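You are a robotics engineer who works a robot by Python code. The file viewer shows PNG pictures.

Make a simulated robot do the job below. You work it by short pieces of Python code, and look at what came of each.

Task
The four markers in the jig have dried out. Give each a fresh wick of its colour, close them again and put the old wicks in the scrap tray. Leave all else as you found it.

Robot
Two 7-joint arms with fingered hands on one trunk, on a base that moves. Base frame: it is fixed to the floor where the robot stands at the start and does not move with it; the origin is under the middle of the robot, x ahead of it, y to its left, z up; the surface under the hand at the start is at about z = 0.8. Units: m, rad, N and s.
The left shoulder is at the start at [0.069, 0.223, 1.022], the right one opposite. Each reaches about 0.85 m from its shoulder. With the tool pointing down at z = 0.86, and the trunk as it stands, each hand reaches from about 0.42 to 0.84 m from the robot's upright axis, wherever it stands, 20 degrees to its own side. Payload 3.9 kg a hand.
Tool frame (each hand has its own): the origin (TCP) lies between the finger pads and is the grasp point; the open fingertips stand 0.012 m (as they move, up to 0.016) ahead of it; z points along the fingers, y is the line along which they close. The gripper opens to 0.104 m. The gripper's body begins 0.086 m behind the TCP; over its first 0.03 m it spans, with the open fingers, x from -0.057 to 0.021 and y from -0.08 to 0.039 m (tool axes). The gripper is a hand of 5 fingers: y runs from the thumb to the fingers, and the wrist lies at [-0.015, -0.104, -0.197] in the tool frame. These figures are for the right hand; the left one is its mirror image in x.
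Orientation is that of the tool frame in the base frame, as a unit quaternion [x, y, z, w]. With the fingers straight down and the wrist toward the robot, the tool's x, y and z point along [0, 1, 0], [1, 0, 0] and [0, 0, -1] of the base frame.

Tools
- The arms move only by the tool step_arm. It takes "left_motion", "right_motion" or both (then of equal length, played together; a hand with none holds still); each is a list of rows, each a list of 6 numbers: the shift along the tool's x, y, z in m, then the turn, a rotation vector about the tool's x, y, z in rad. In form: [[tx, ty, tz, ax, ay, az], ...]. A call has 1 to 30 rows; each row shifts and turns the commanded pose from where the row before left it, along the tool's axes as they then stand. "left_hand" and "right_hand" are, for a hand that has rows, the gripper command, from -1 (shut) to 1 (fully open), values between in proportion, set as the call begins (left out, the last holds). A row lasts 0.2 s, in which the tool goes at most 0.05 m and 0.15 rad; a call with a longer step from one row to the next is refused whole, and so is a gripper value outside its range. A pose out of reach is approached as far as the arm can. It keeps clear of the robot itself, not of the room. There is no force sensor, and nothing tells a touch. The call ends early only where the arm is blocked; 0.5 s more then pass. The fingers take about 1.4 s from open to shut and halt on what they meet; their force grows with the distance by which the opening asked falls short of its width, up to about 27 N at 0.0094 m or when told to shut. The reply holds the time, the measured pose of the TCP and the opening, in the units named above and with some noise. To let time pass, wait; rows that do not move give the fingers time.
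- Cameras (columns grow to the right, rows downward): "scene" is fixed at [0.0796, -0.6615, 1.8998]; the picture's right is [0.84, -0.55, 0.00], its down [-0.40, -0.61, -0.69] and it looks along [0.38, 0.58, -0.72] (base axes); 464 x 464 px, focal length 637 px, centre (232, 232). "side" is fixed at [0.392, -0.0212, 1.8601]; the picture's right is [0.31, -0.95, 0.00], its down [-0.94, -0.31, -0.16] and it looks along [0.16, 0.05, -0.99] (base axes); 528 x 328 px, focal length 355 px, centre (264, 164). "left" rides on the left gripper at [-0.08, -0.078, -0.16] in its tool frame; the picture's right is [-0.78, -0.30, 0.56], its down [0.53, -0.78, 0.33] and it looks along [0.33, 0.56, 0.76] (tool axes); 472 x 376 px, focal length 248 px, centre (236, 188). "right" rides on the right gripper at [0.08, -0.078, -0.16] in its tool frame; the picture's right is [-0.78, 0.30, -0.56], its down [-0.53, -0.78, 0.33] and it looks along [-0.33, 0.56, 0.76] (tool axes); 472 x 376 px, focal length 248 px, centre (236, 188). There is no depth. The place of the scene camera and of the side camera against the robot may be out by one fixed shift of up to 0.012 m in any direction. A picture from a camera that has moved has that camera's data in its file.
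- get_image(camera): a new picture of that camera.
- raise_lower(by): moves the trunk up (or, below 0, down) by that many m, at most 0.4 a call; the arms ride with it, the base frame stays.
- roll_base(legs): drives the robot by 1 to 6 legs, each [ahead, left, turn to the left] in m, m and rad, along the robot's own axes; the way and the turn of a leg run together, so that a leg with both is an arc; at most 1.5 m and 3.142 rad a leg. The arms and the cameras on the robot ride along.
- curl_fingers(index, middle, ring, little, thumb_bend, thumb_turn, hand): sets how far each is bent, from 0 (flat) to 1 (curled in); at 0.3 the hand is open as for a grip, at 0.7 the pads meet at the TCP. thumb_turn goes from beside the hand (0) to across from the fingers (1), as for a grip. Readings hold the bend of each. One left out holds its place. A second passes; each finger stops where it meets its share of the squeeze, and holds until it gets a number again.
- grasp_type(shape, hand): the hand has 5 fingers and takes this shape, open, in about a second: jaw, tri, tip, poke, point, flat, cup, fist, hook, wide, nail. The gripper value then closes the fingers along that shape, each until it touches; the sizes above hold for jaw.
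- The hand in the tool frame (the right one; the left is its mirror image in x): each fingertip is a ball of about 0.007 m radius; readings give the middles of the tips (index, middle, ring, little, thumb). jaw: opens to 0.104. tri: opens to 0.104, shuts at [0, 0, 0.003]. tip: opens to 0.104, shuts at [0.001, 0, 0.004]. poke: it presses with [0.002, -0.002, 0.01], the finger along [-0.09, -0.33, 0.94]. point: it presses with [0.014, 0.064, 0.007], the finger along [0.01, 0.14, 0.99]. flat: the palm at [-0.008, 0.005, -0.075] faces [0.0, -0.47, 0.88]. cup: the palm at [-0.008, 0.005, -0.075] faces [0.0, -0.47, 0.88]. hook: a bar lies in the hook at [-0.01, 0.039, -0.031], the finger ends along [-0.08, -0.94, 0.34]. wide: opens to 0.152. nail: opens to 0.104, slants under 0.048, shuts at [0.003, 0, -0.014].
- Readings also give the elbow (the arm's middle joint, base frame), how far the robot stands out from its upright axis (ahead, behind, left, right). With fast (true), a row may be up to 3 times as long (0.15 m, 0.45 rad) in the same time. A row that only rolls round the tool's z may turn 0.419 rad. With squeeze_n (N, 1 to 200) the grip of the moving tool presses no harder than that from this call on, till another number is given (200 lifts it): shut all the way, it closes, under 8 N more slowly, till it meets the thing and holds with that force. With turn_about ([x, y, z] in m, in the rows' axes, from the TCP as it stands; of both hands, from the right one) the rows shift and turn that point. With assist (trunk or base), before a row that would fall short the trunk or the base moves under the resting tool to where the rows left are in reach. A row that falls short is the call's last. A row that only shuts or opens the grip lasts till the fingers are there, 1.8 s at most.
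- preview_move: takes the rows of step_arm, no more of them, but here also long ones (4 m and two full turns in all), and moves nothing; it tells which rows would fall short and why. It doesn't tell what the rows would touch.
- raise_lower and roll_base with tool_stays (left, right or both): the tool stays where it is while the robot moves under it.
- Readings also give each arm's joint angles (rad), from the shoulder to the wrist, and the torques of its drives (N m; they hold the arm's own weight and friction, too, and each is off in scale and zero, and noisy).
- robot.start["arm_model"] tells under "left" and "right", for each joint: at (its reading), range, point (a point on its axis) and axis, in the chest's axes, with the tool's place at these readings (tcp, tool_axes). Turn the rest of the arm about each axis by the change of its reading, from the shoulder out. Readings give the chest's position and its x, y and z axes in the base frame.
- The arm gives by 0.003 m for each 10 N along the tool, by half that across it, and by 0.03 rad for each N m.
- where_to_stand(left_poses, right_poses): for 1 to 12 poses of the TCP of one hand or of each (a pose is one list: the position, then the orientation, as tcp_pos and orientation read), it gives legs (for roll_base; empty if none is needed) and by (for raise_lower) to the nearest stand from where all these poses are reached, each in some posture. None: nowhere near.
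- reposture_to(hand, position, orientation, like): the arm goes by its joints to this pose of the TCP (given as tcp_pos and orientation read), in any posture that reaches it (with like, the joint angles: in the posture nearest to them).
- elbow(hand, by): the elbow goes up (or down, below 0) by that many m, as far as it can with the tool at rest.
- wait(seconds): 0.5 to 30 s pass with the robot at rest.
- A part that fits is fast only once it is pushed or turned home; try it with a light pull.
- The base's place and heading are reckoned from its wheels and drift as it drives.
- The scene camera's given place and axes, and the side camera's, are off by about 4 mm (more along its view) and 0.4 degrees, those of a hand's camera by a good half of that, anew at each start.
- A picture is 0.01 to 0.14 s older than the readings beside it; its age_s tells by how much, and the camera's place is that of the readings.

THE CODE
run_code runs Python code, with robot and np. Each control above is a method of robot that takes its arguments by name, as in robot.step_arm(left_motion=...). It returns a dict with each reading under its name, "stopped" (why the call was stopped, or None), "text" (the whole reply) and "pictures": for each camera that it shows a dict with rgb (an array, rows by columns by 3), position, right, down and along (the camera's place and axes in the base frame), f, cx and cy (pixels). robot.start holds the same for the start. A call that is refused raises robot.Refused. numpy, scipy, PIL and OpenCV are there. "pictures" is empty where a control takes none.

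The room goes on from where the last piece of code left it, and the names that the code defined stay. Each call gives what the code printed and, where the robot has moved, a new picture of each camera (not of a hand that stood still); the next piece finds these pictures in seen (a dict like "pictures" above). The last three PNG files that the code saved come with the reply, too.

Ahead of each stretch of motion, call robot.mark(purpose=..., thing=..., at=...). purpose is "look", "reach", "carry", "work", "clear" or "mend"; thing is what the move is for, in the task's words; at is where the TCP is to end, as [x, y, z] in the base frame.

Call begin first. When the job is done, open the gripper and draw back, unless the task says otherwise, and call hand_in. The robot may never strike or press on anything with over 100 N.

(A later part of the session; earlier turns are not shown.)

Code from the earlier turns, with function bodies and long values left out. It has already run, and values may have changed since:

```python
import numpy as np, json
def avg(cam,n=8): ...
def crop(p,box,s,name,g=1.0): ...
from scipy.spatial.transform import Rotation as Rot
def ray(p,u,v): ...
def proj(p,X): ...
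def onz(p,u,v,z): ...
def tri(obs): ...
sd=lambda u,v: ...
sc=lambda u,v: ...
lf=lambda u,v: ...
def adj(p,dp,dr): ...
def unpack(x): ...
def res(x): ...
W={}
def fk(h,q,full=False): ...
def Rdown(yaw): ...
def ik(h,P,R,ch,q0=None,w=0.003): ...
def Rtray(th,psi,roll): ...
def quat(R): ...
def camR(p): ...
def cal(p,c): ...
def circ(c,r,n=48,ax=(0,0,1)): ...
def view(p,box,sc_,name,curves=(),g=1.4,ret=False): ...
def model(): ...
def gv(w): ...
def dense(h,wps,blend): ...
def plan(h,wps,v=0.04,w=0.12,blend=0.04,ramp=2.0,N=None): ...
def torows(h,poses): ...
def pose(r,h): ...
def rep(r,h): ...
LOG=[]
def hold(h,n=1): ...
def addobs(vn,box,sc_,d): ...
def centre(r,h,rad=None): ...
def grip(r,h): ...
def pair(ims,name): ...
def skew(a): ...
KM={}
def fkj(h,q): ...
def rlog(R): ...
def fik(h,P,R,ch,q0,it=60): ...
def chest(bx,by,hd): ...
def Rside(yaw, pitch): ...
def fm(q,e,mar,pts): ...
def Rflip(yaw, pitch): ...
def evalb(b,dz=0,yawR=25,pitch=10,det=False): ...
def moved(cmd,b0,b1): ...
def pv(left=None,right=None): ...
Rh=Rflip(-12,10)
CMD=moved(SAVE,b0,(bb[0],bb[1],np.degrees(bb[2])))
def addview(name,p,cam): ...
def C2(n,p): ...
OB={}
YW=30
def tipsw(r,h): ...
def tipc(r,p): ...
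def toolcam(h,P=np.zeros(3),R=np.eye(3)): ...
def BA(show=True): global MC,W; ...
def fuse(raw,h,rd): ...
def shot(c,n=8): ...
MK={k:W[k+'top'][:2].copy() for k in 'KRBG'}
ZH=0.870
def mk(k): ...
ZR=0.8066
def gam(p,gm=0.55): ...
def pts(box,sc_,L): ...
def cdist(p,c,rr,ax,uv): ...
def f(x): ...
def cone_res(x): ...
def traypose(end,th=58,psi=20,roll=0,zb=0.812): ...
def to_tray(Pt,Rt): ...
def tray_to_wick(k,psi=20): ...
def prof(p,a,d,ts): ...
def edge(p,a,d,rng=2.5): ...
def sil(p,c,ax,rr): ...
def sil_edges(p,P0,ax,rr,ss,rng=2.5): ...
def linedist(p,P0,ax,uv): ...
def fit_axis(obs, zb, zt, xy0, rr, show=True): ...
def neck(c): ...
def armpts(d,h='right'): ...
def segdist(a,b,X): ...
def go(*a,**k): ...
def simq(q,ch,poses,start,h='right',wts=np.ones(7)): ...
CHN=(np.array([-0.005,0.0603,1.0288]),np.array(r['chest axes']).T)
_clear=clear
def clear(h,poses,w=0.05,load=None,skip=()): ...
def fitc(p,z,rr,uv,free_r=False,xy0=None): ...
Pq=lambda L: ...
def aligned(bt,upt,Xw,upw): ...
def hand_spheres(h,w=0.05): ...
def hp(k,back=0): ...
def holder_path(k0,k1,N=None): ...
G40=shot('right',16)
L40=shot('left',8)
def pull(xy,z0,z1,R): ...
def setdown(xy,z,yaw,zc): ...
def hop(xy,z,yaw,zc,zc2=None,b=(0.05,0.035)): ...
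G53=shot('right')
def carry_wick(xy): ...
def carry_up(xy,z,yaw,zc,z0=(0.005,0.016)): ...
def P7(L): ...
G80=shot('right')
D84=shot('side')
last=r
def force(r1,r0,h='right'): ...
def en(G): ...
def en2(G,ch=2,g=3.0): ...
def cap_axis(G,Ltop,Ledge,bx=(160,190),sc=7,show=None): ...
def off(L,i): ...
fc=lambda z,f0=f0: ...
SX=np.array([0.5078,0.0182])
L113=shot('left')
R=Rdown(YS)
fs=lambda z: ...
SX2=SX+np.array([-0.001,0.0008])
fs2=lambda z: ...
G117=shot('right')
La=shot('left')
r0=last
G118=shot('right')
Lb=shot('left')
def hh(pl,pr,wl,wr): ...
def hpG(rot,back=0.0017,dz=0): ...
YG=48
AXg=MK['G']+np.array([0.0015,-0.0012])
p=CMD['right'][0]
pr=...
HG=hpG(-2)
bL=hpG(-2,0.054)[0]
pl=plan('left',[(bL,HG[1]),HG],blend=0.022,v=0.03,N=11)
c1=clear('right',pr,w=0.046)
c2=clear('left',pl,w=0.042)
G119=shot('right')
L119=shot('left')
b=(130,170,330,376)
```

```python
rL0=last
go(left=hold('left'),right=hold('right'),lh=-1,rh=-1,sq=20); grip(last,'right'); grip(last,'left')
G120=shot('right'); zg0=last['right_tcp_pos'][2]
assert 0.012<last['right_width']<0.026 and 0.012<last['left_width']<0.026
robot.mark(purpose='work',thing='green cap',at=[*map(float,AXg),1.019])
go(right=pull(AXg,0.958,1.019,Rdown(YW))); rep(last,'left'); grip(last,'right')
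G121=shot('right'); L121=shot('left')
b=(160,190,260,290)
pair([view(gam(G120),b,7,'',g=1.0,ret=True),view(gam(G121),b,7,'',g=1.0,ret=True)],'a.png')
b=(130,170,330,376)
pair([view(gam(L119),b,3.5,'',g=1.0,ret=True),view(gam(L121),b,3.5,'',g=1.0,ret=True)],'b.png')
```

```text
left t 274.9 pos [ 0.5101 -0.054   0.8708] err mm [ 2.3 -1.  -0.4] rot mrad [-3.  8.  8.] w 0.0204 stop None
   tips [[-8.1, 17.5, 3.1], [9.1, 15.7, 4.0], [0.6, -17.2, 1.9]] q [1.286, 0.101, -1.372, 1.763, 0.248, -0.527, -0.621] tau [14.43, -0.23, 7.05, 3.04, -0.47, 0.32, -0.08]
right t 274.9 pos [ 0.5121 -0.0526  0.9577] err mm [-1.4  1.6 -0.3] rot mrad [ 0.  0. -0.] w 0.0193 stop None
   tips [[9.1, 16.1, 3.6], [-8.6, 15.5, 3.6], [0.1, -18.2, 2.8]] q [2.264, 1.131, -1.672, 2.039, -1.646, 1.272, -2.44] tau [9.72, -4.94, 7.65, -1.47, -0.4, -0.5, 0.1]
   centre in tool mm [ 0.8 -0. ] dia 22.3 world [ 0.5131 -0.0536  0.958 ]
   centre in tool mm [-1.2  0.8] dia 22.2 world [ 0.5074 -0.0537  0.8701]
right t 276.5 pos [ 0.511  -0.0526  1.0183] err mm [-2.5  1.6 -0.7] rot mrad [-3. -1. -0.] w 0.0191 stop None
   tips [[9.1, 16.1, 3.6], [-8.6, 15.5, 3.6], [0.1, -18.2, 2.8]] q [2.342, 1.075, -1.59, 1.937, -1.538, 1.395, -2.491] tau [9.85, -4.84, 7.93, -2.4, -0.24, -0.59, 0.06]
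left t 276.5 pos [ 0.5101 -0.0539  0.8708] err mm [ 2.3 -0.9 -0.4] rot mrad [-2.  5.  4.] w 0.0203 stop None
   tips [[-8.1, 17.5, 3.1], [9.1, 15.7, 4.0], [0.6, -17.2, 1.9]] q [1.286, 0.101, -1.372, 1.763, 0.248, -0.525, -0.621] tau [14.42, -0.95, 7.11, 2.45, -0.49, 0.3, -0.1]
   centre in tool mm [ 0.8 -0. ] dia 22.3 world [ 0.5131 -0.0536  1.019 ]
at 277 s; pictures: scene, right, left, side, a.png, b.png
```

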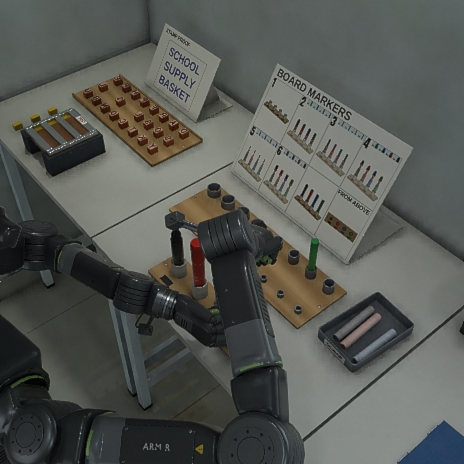

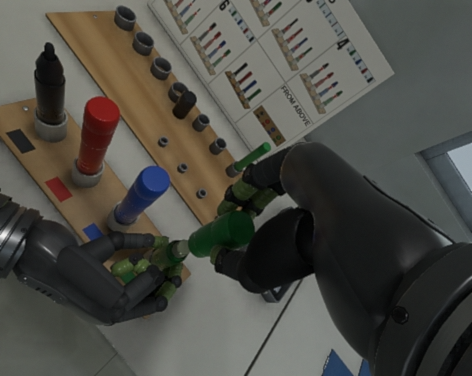

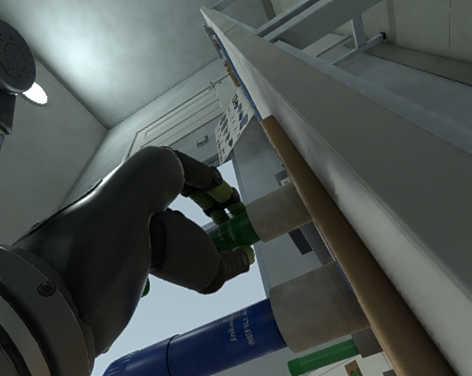

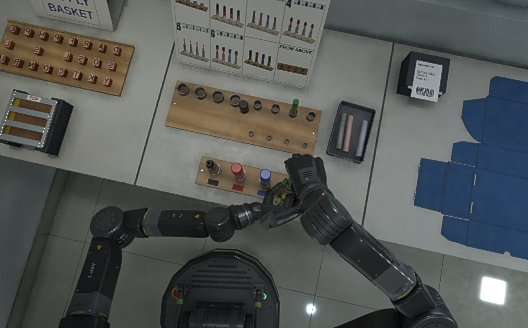

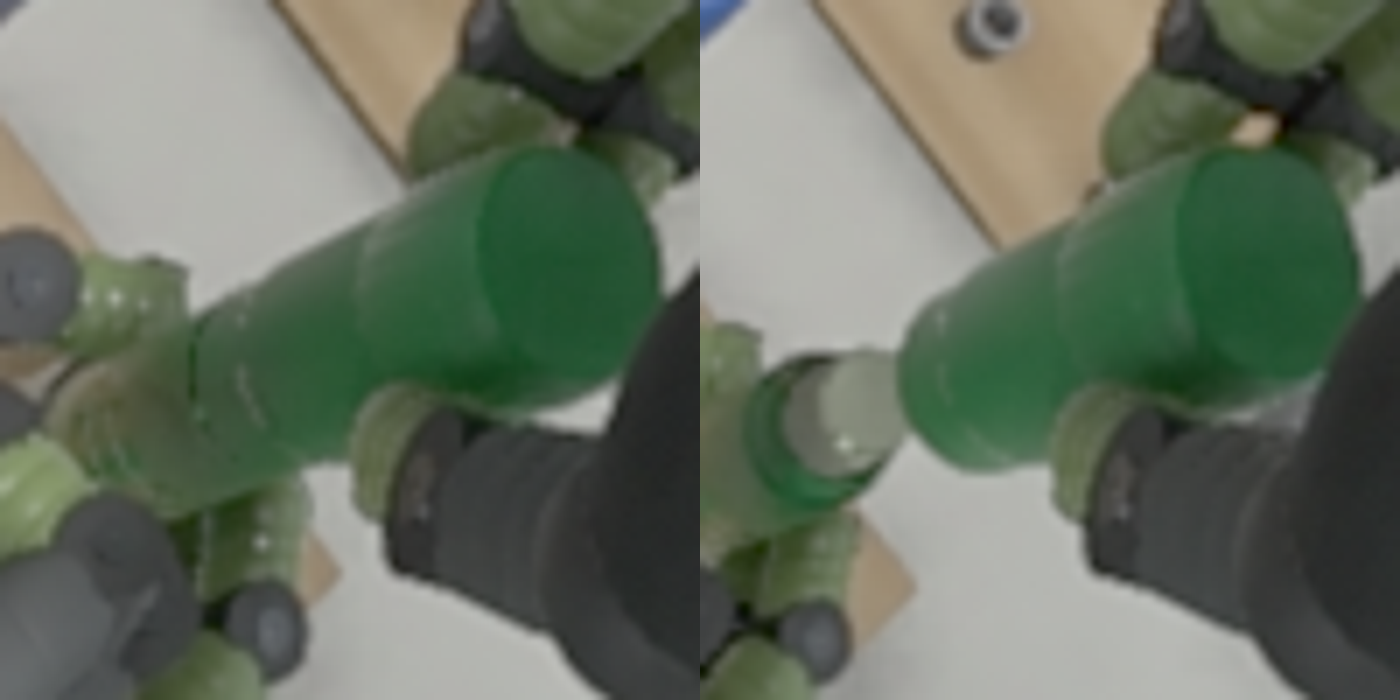

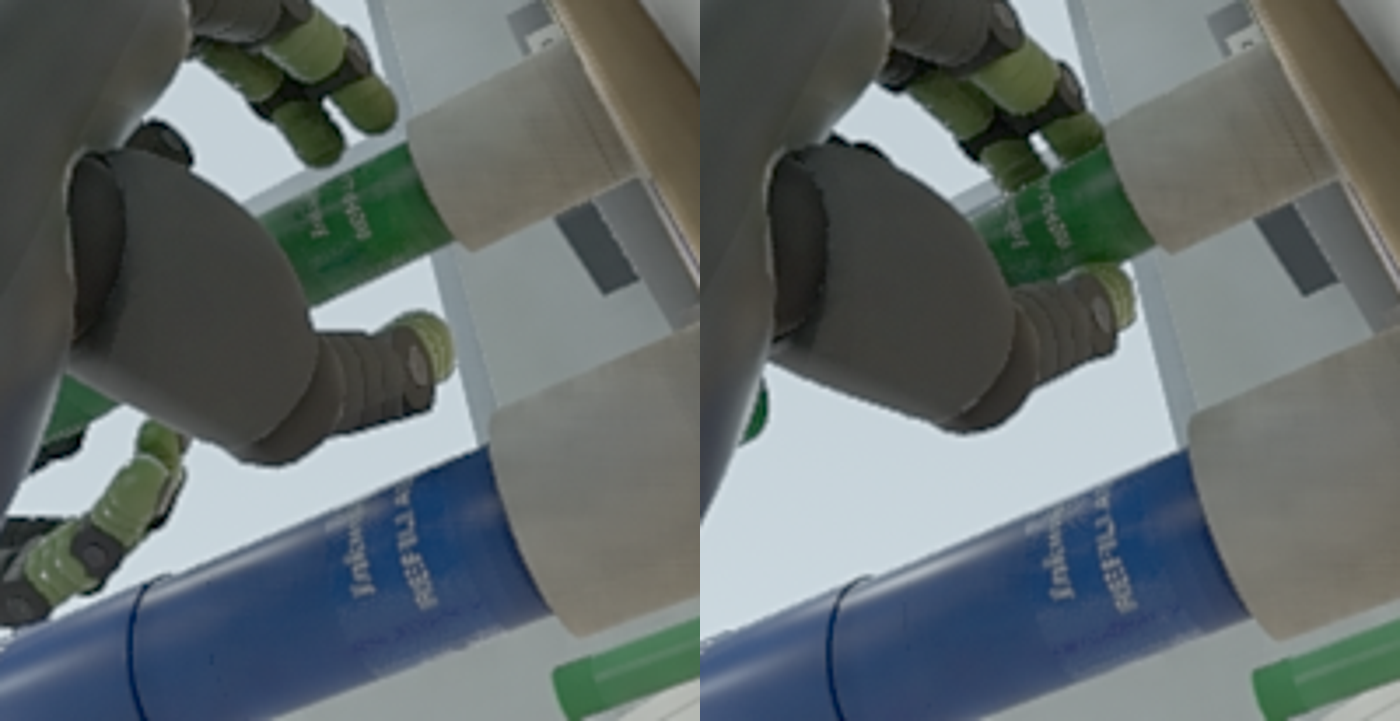

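```python
T=G121['tool']; bx=(160,190); zgG=zg0-0.9055
sk,_,e1=fitc(T,zgG,0.0127,P7([(898,370),(905,335),(928,303),(908,418),(935,453),(980,472)]))
ct=onz(T,160+(1268-700)/7,190+262/7,zgG-0.066)
sh,_,e2=fitc(T,1.0183-0.905,0.0123,P7([(742,425),(752,385),(782,360),(820,352),(752,475),(782,505),(820,510)]))
wt=onz(T,160+(868-700)/7,190+402/7,1.0183-0.927)
print(zgG,sk,ct,sh,wt,e1,e2)
p,R=CMD['right']; print(p+R@np.r_[sh,0.1133],p+R@wt, 'tilt',np.degrees((ct[:2]-sk)/0.066))
view(gam(T),(160,205,265,280),12,'a.png',g=1.0,curves=[circ([*sk,zgG],0.0127),circ(ct,0.012),circ([*sh,1.0183-0.905],0.0123),circ(wt,0.008)])
OB['mG']=(*MK['G'],0.0123,0.927)
for i in (1,2,3,4): OB['s%d'%i]=(*W['s%d'%i][:2],0.007,0.818)
OB['sockwK']=(*W['wK'][:2],0.012,0.837)
for xy,yw in (((0.621,0.164),32),((0.674,0.082),32),((0.676,0.082),15),((0.68,-0.035),20),((0.585,-0.125),30)):
    pr=setdown(np.array(xy),0.8195,yw,1.035); print(xy); clear('right',pr,w=0.046,skip=('mG',))
```

```text
0.052200000000000024 [-0.0002  0.0009] [ 0.0001  0.0022 -0.0138] [0.0005 0.0018] [0.0011 0.0028 0.0913] 0.11994386785323624 0.3185074194548891
[ 0.5148 -0.0529  0.9057] [ 0.5154 -0.0518  0.9277] tilt [0.2915 1.0867]
(0.621, 0.164)
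right 14 rows; nearest: [('mR', 2, 'row', 13, 's', 73), ('mK', 6, 'row', 13, 's', 79), ('table', 9, 'row', 13, 's', 0), ('capK', 20, 'row', 13, 's', 38)]
   forearm 17 mm from B (row 13), table 174 mm; end elbow [ 0.415 -0.177  1.061] margin 0.51 j7
(0.674, 0.082)
right 14 rows; nearest: [('sockwB', -2, 'row', 13, 's', 2), ('s2', 3, 'row', 13, 's', 21), ('sockwK', 8, 'row', 13, 's', 39), ('table', 9, 'row', 13, 's', 0)]
   forearm 46 mm from B (row 13), table 174 mm; end elbow [ 0.408 -0.225  1.049] margin 0.32 j7
(0.676, 0.082)
right 14 rows; nearest: [('sockwB', -3, 'row', 13, 's', 2), ('sockwK', 4, 'row', 13, 's', 12), ('table', 9, 'row', 13, 's', 0), ('s2', 9, 'row', 13, 's', 21)]
   forearm 31 mm from B (row 13), table 174 mm; end elbow [ 0.41  -0.209  1.06 ] margin 0.52 j7
(0.68, -0.035)
right 13 rows; nearest: [('s4', -2, 'row', 12, 's', 21), ('sockwR', 3, 'row', 12, 's', 12), ('wG', 5, 'row', 8, 's', 4), ('table', 9, 'row', 12, 's', 0)]
   forearm 76 mm from G (row 12), table 174 mm; end elbow [ 0.377 -0.303  1.05 ] margin 0.44 j7
(0.585, -0.125)
right 11 rows; nearest: [('trL0', 9, 'row', 10, 's', 12), ('table', 9, 'row', 10, 's', 0), ('trF0', 10, 'row', 10, 's', 12), ('trF1', 16, 'row', 10, 's', 12)]
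   forearm 120 mm from G (row 10), table 174 mm; end elbow [ 0.288 -0.406  1.039] margin 0.25 j7
at 277 s; pictures: a.png
```

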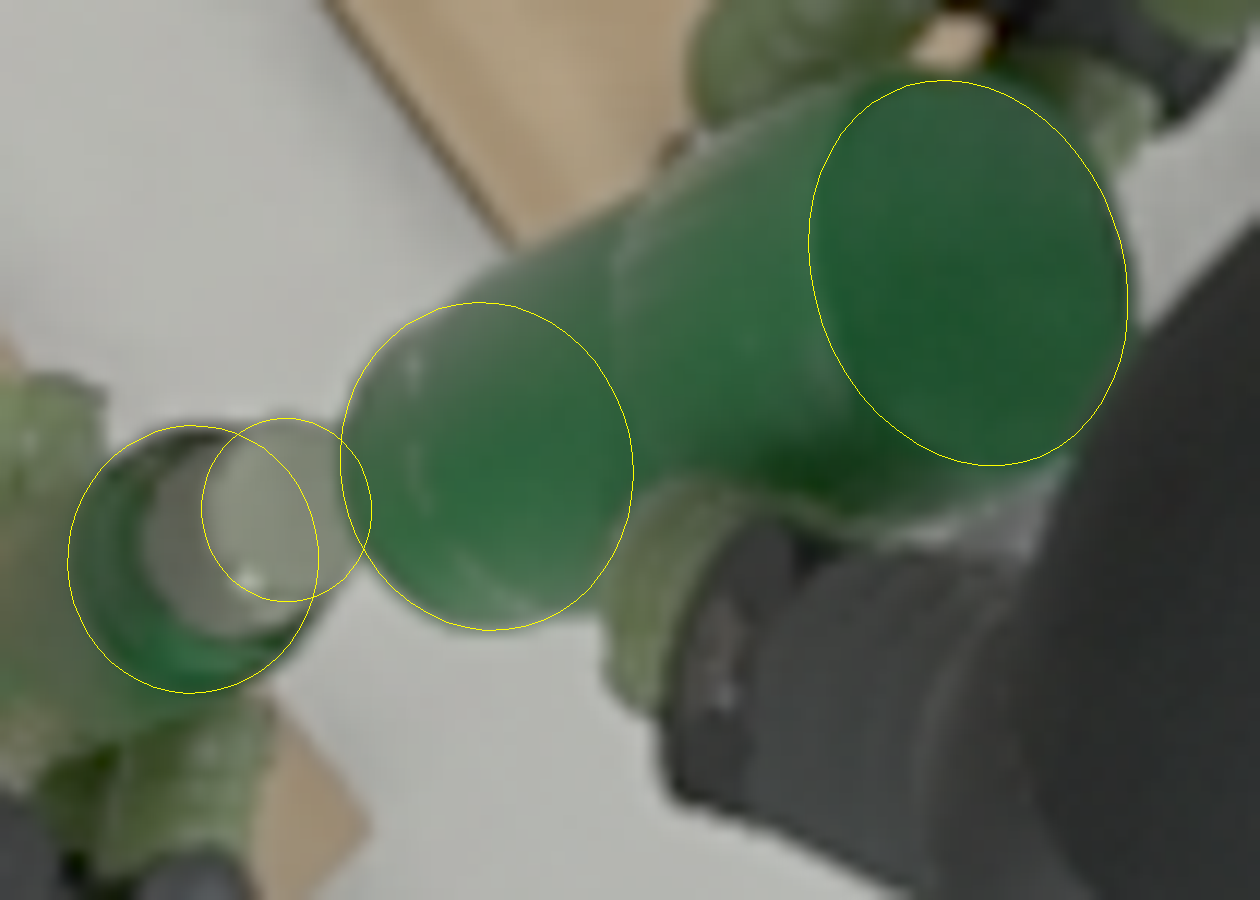

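```python
for i,x in enumerate(np.linspace(0.469,0.548,9)): OB['jig%d'%i]=(x,-0.1094+0.102*(x-0.469),0.002,0.811)
for i,x in enumerate(np.linspace(0.6186,0.70,9)): OB['rk%d'%i]=(x,-0.0897+0.1*(x-0.6186),0.002,0.8066)
Pt,Rt=traypose((0.785,-0.186),th=56,psi=18)
for xy,yw in (((0.572,-0.135),30),((0.58,-0.10),30),((0.585,-0.075),30),((0.635,0.235),30),((0.65,0.215),32)):
    zb=0.80 if xy[0]<0.6 else ZR
    pr=setdown(np.array(xy),zb+0.0125,yw,1.035); print(xy); clear('right',pr,w=0.046)
    print('   to left hand',hh(tuple(CMD['left']),pr[-1],0.022,0.046))
    OB['cap']=(*xy,0.0137,zb+0.066)
    sv=CMD['right']; CMD['right']=[np.r_[MK['G'],1.032],Rdown(YG)]
    p2=to_tray(Pt,Rt)+[(Pt,Rt),(Pt+[-0.027,-0.005,0.005],Rt)]
    keep={k:OB[k] for k in OB}; OB_=OB.copy(); OB.clear(); OB['cap']=keep['cap']; _clear('right',p2,0.038,(.11,.008),()); OB.clear(); OB.update(keep); CMD['right']=sv; OB.pop('cap')
view(D84,(270,130,390,230),8,'a.png',g=1.4,curves=[circ([0.572,-0.135,0.8],0.0127),circ([0.58,-0.10,0.8],0.0127),circ([0.585,-0.075,0.8],0.0127)])
```

```text
(0.572, -0.135)
right 11 rows; nearest: [('table', 2, 'row', 10, 's', 0), ('trL0', 16, 'row', 10, 's', 13), ('trF0', 18, 'row', 10, 's', 13), ('trF1', 20, 'row', 10, 's', 13)]
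   forearm 126 mm from G (row 10), table 167 mm; end elbow [ 0.275 -0.416  1.036] margin 0.25 j7
   to left hand (np.float64(40.4), np.int64(50), np.int64(79))
right 16 rows; nearest: [('table', 6, 'row', 14, 's', 91), ('cap', 64, 'row', 14, 's', 79), ('card', 258, 'row', 3, 's', 2)]
(0.58, -0.1)
right 11 rows; nearest: [('rk0', 0, 'row', 10, 's', 10), ('table', 2, 'row', 10, 's', 0), ('jig8', 5, 'row', 10, 's', 20), ('rk1', 9, 'row', 10, 's', 10)]
   forearm 97 mm from G (row 10), table 167 mm; end elbow [ 0.301 -0.396  1.04 ] margin 0.31 j7
   to left hand (np.float64(26.4), np.int64(51), np.int64(79))
right 16 rows; nearest: [('table', 6, 'row', 14, 's', 91), ('cap', 75, 'row', 3, 's', 91), ('card', 258, 'row', 3, 's', 2)]
(0.585, -0.075)
right 11 rows; nearest: [('table', 2, 'row', 10, 's', 0), ('jig8', 3, 'row', 10, 's', 21), ('jig7', 10, 'row', 10, 's', 22), ('rk0', 13, 'row', 10, 's', 10)]
   forearm 78 mm from G (row 10), table 167 mm; end elbow [ 0.318 -0.38   1.043] margin 0.34 j7
   to left hand (np.float64(21.4), np.int64(10), np.int64(32))
right 16 rows; nearest: [('table', 6, 'row', 14, 's', 91), ('cap', 72, 'row', 3, 's', 91), ('card', 258, 'row', 3, 's', 2)]
(0.635, 0.235)
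right 16 rows; nearest: [('table', 9, 'row', 15, 's', 0), ('L3', 11, 'row', 15, 's', 12), ('mK', 24, 'row', 15, 's', 74), ('L2', 25, 'row', 15, 's', 3)]
   forearm 19 mm from R (row 15), table 173 mm; end elbow [ 0.413 -0.097  1.056] margin 0.52 j7
   to left hand (np.float64(134.9), np.int64(74), np.int64(74))
right 16 rows; nearest: [('table', 6, 'row', 14, 's', 91), ('card', 258, 'row', 3, 's', 2), ('cap', 295, 'row', 2, 's', 91)]
(0.65, 0.215)
right 16 rows; nearest: [('L3', 0, 'row', 15, 's', 12), ('table', 9, 'row', 15, 's', 0), ('capK', 16, 'row', 15, 's', 53), ('L4', 19, 'row', 15, 's', 39)]
   forearm 21 mm from B (row 15), table 173 mm; end elbow [ 0.416 -0.112  1.052] margin 0.46 j7
   to left hand (np.float64(141.7), np.int64(72), np.int64(74))
right 16 rows; nearest: [('table', 6, 'row', 14, 's', 91), ('card', 258, 'row', 3, 's', 2), ('cap', 280, 'row', 2, 's', 91)]
at 277 s; pictures: a.png
```

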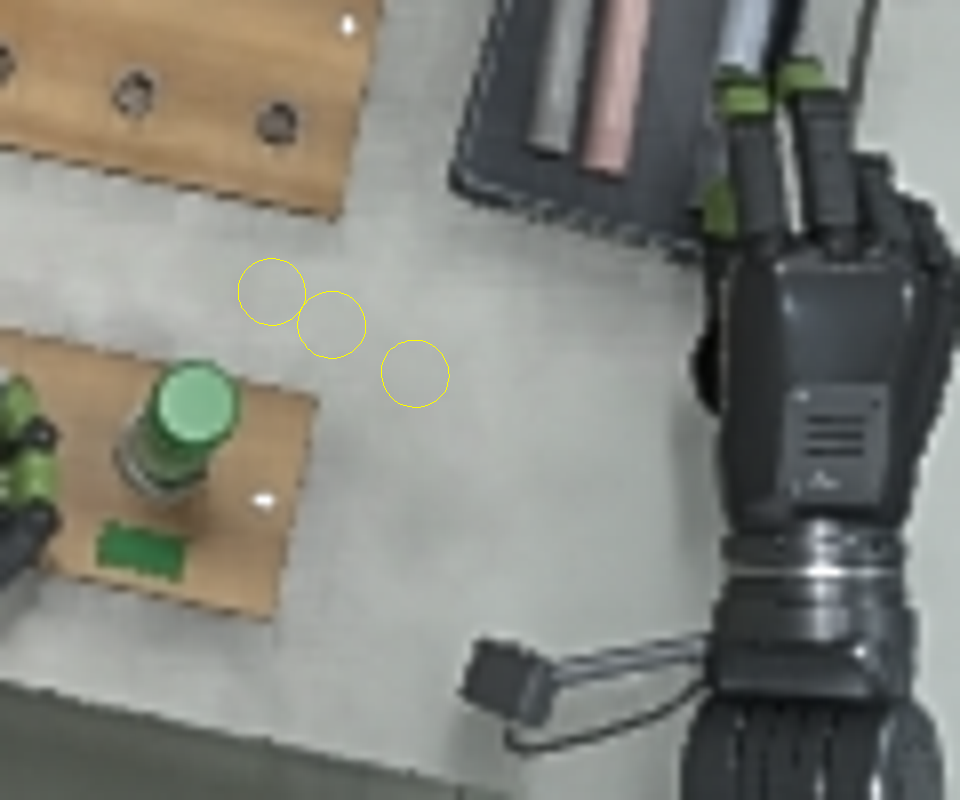

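```python
A_,B_=W['jigFR'][:2],W['jigFL'][:2]
cv=[np.array([np.r_[A_+(B_-A_)*t,z] for t in np.linspace(0,0.6,8)]) for z in (0.811,0.80)]
view(gam(L113),(250,100,380,260),7,'a.png',g=1.0,curves=cv)
pass
cv=[np.array([np.r_[A_+(B_-A_)*t,z] for t in np.linspace(0,1,8)]) for z in (0.811,0.80)]+[np.array([np.r_[W['rackFR'][:2]*(1-t)+W['rackBR'][:2]*t,z] for t in (0,1)]) for z in (ZR,0.80)]+[np.array([np.r_[W['rackFR'][:2]*(1-t)+W['rackFL'][:2]*t,z] for t in (0,1)]) for z in (ZR,0.80)]
view(gam(G53),(0,170,130,260),9,'b.png',g=1.0,curves=cv[2:])
```

```text
at 277 s; pictures: a.png, b.png
```

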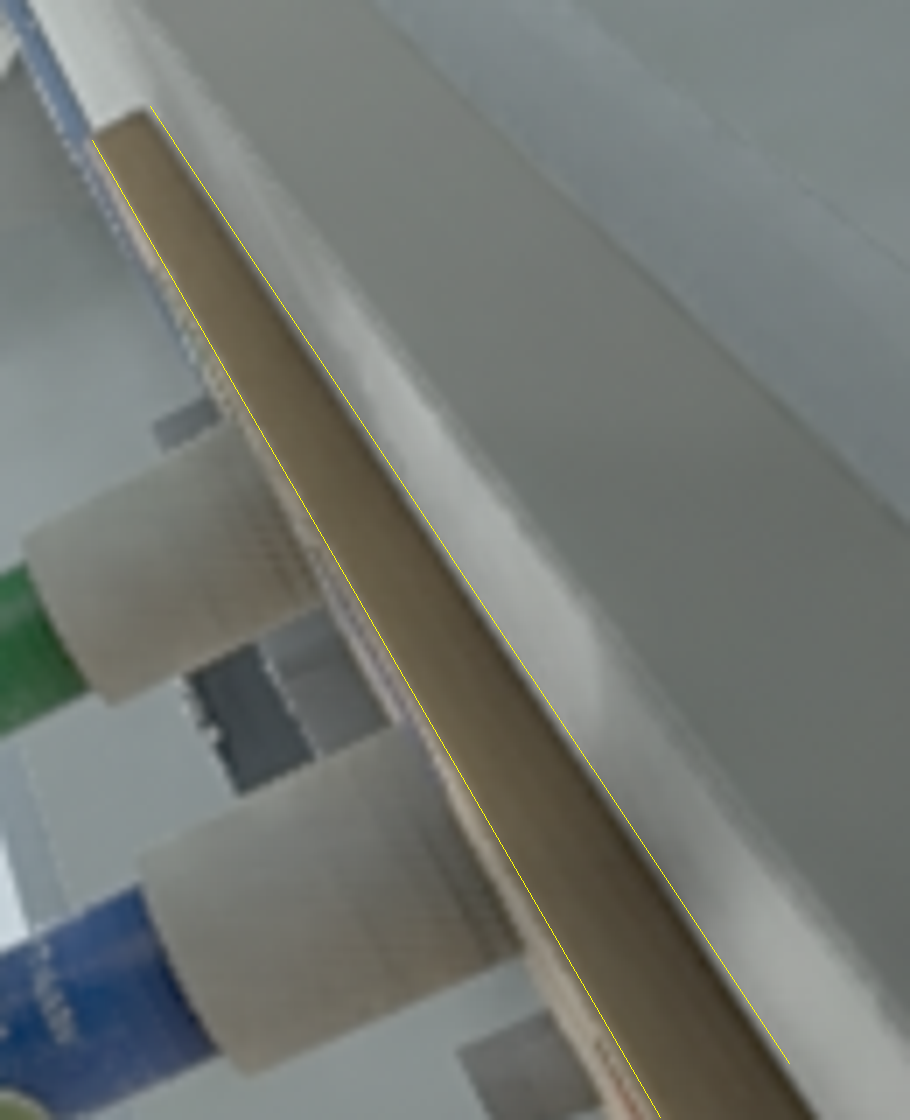

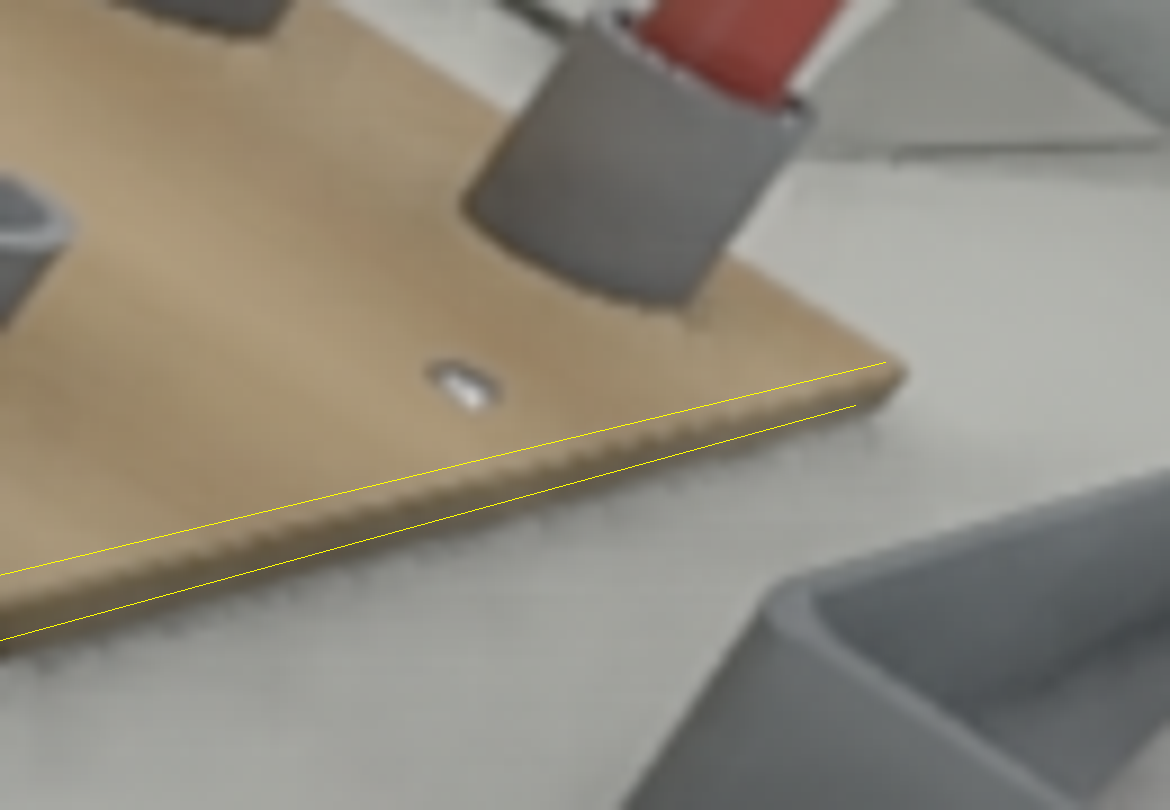

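```python
ZT=0.8008; PG=np.array([0.571,-0.135])
fg=aligned(np.r_[sk,zgG],np.r_[(ct[:2]-sk)*0.7,-0.066],np.r_[PG,ZT],(0,0,1))
p=CMD['right'][0]; e,Re=fg(ZT)
pr=plan('right',[((*(0.75*e[:2]+0.25*p[:2]),1.022),Re),((*e[:2],e[2]+0.085),Re),((*e[:2],e[2]+0.009),None)],blend=[0.04,0.035])+[(e+[0,0,d],Re) for d in (0.004,0)]
c=clear('right',pr,w=0.03,load=(.052,.0137)); assert c>0.012
print(min(hh(tuple(CMD['left']),q,0.022,0.03)[0] for q in pr))
robot.mark(purpose='carry',thing='green cap with cone',at=[float(x) for x in e])
go(left=hold('left'),right=pr,sq=8)
G122=shot('right')
b=(160,190,260,290)
pair([view(gam(G121),b,7,'',g=1.0,ret=True),view(gam(G122),b,7,'',g=1.0,ret=True)],'a.png')
```

```text
right 10 rows; nearest: [('table', -6, 'row', 9, 's', 91), ('jig8', 25, 'row', 9, 's', 91), ('jig7', 30, 'row', 9, 's', 91), ('mG', 33, 'row', 0, 's', 91)]
   forearm 152 mm from G (row 9), table 203 mm; end elbow [ 0.27  -0.419  1.043] margin 0.24 j7
68.3
left t 279.7 pos [ 0.5101 -0.0543  0.8707] err mm [ 2.3 -1.3 -0.5] rot mrad [-3.  6.  6.] w 0.0206 stop None
   tips [[-9.3, 18.4, 4.4], [7.8, 17.2, 4.0], [0.2, -19.2, 3.2]] q [1.272, 0.103, -1.375, 1.752, 0.241, -0.511, -0.621] tau [14.08, 0.15, 6.62, 2.15, -0.48, -0.1, -0.08]
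right t 279.7 pos [ 0.5685 -0.1349  0.8524] err mm [-1.1  0.9 -0.6] rot mrad [-5. -2.  2.] w 0.0198 stop None
   tips [[7.3, 15.0, 3.5], [-8.6, 15.5, 3.6], [0.1, -19.1, 2.7]] q [1.998, 1.306, -1.74, 1.913, -1.763, 0.983, -2.712] tau [9.82, -2.49, 8.84, -0.07, -0.04, -0.53, 0.11]
at 280 s; pictures: scene, right, side, a.png
```

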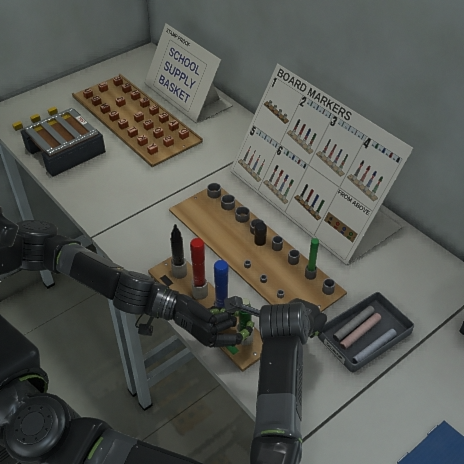

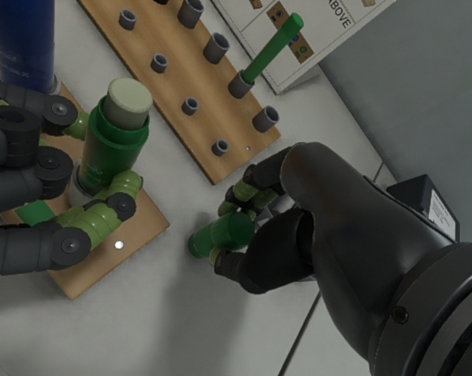

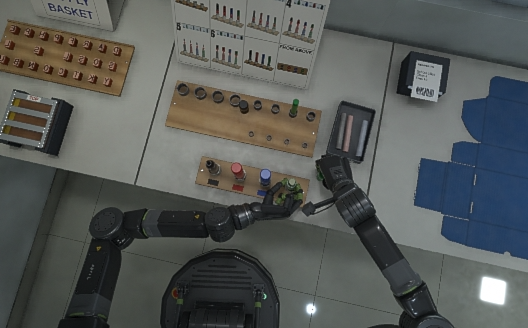

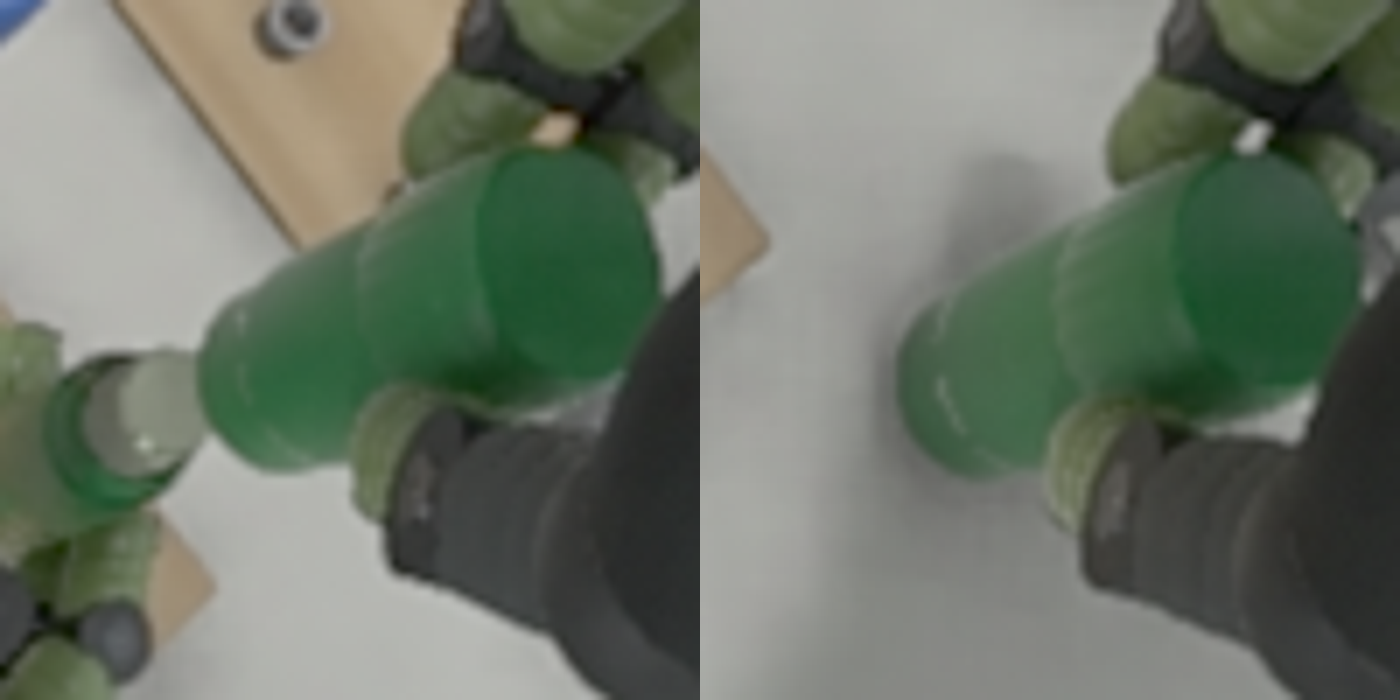

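```python
robot.mark(purpose='clear',thing='green cap with cone',at=[float(x) for x in e])
go(right=[(e+[0,0,-0.001],Re)],quiet=True); print(force(last,LOG[-2][1]))
go(right=hold('right'),rh=gv(0.046),quiet=True)
G123=shot('right')
p,R=pose(last,'right'); GC=(p+R@np.array([0.0,0.001,0.052]))[:2]; OB['cap']=(*GC,0.0137,ZT+0.066); print(GC)
pair([view(gam(G123),(160,190,260,290),7,'',g=1.0,ret=True),view(gam(G123),(75,65,175,165),7,'',g=1.0,ret=True,curves=[circ([*MK['G'],0.927],0.008),circ([*MK['G'],0.905],0.0123)])],'a.png')
```

```text
[ 2.8334  0.9577 -2.6394]
[ 0.571  -0.1327]
at 282 s; pictures: scene, right, side, a.png
```

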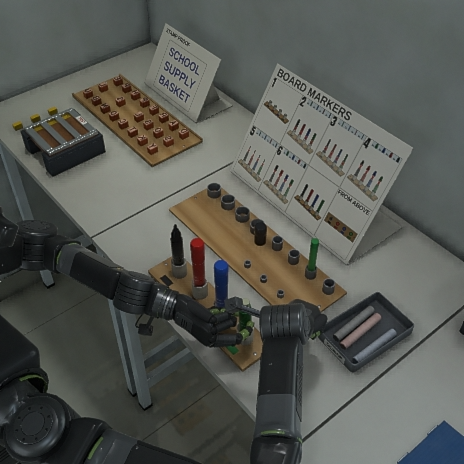

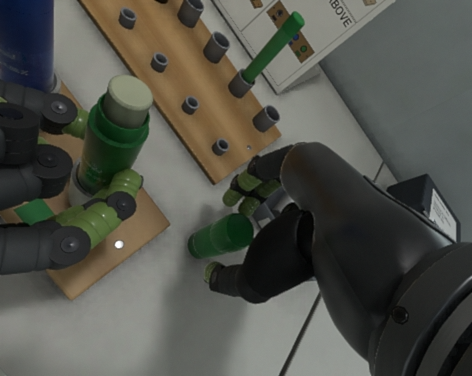

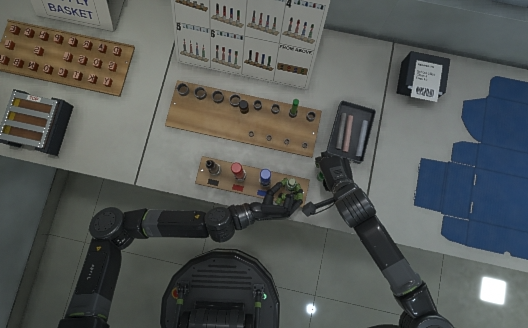

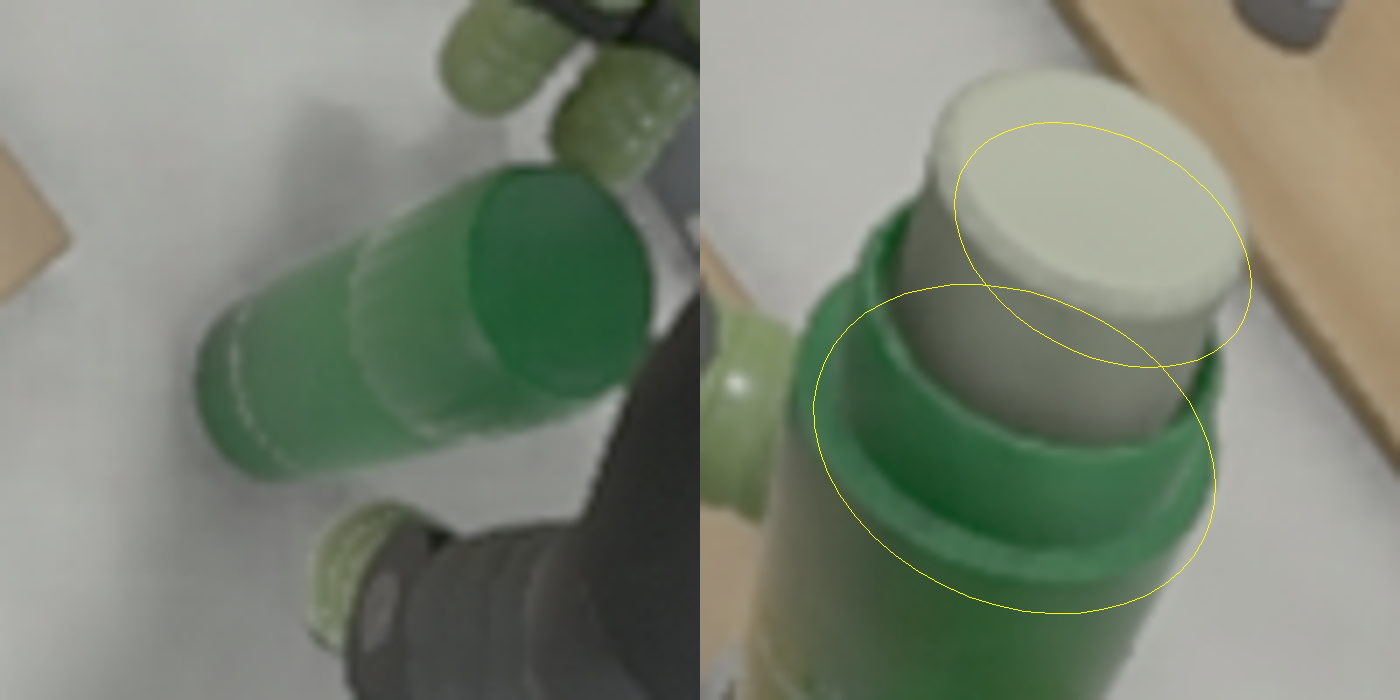

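```python
WXG=np.array([0.5148,-0.0505])
pr=hop(WXG,0.9265,YG,0.975,0.985,(.055,.03))
c=clear('right',pr,w=0.038); print(min(hh(tuple(CMD['left']),q,0.022,0.037)[0] for q in pr)); assert c>0.012
robot.mark(purpose='reach',thing='old green wick',at=[*map(float,WXG),0.9265])
go(right=pr,rh=gv(0.037))
G124=shot('right')
b=(180,190,280,290)
pair([view(gam(G80),b,7,'',g=1.0,ret=True),view(gam(G124),b,7,'',g=1.0,ret=True)],'a.png')
```

```text
right 9 rows; nearest: [('mG', 2, 'row', 8, 's', 20), ('cap', 3, 'row', 0, 's', 0), ('mB', 24, 'row', 8, 's', 4), ('trL0', 37, 'row', 0, 's', 10)]
   forearm 152 mm from G (row 0), table 204 mm; end elbow [ 0.304 -0.39   1.068] margin 0.13 j7
9.3
right t 284.5 pos [ 0.5139 -0.0477  0.9269] err mm [-0.9  2.8  0.4] rot mrad [0. 0. 1.] w 0.0365 stop None
   tips [[7.7, 25.5, 4.2], [-8.7, 25.1, 3.4], [-0.2, -26.1, 3.6]] q [2.128, 1.169, -1.649, 1.991, -1.525, 1.115, -2.845] tau [9.9, -2.93, 8.4, -1.08, -0.12, -0.75, 0.14]
at 285 s; pictures: scene, right, side, a.png
```

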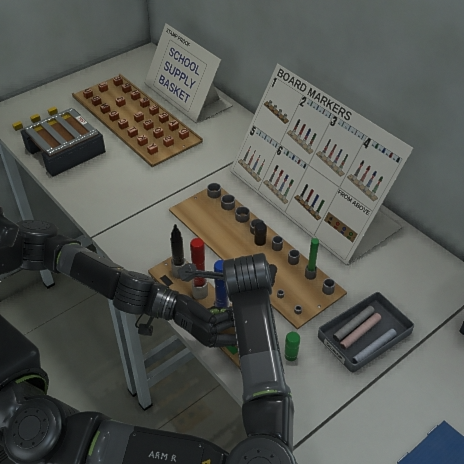

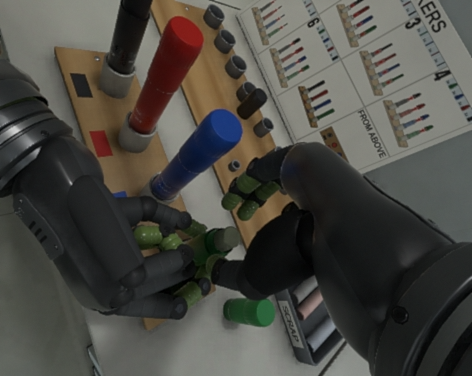

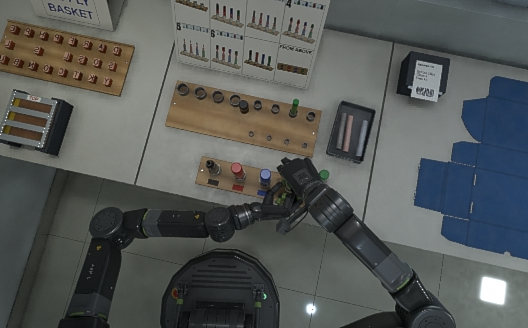

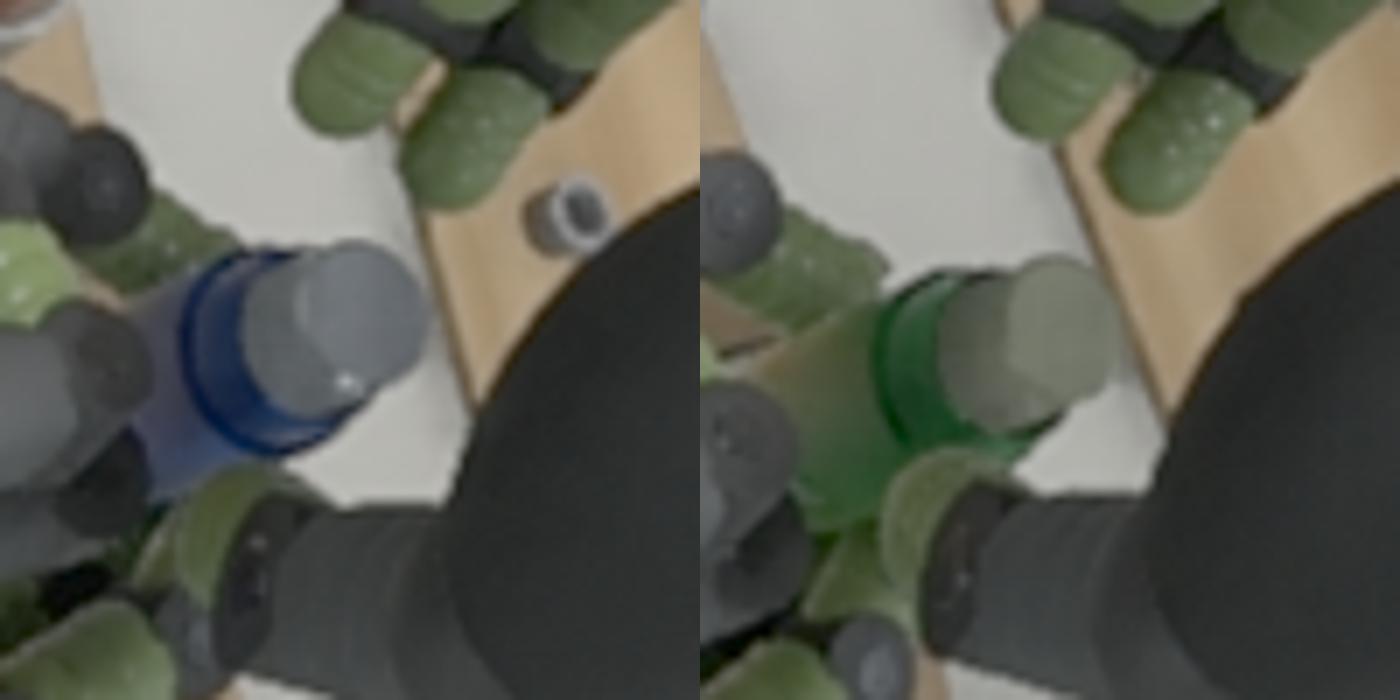

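```python
t=onz(G124['tool'],231.9,236.9,0.9269-0.9275); print(t)
p,R=CMD['right']; WXG=(p+R@np.r_[t[:2]-[0,-0.001],0])[:2]; print(WXG)
go(right=[(np.r_[WXG,0.926],R)],quiet=True)
go(right=hold('right'),rh=-1,sq=10); grip(last,'right')
G125=shot('right')
assert 0.003<last['right_width']<0.014
robot.mark(purpose='work',thing='old green wick',at=[*map(float,WXG),1.032])
pr=[(np.r_[WXG,z],R) for z in (0.930,0.938,0.951,0.971,0.993,1.015,1.032)]
clear('right',pr,w=0.012,skip=('mG',))
go(right=pr); grip(last,'right')
G126=shot('right')
OB['mG']=(*MK['G'],0.0123,0.913)
b=(160,190,260,290)
pair([view(gam(G125),b,7,'',g=1.0,ret=True),view(gam(G126),b,7,'',g=1.0,ret=True)],'a.png')
D=shot('side'); view(D,(315,90,390,175),9,'b.png',g=1.5,curves=[np.array([[0.785,y,0.812]]) for y in (-0.17,-0.185,-0.20)]+[np.array([[0.68,y,0.812]]) for y in (-0.17,-0.185,-0.20)])
```

```text
[-0.0019 -0.0019 -0.0006]
[ 0.5156 -0.0525]
right t 286.8 pos [ 0.5163 -0.0493  0.9272] err mm [0.7 3.2 1.2] rot mrad [ 2. -1.  1.] w 0.0087 stop None
   tips [[9.2, 9.1, 4.7], [-9.0, 7.0, 4.3], [-0.1, -16.8, 2.9]] q [2.128, 1.175, -1.646, 1.984, -1.522, 1.117, -2.855] tau [10.31, -3.5, 7.85, -0.72, 0.02, -0.51, 0.09]
   centre in tool mm [ 1.3 -2.7] dia 14.4 world [ 0.5128 -0.0536  0.926 ]
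right 7 rows; nearest: [('mB', 27, 'row', 0, 's', 4), ('sockG', 69, 'row', 0, 's', 0), ('sockB', 80, 'row', 0, 's', 0), ('cap', 91, 'row', 0, 's', 10)]
   forearm 181 mm from G (row 0), table 255 mm; end elbow [ 0.311 -0.372  1.108] margin 0.10 j7
right t 288.7 pos [ 0.5157 -0.0496  1.0331] err mm [0.1 2.9 1.1] rot mrad [ 2. -1.  1.] w 0.0082 stop None
   tips [[8.5, 8.1, 4.5], [-9.6, 5.8, 3.4], [-0.6, -16.7, 3.1]] q [2.306, 1.072, -1.555, 1.813, -1.349, 1.337, -2.899] tau [11.61, -5.17, 8.11, -1.7, -0.02, -0.61, 0.17]
   centre in tool mm [ 0.7 -3.1] dia 13.3 world [ 0.513  -0.0543  1.032 ]
at 289 s; pictures: scene, right, side, a.png, b.png
```

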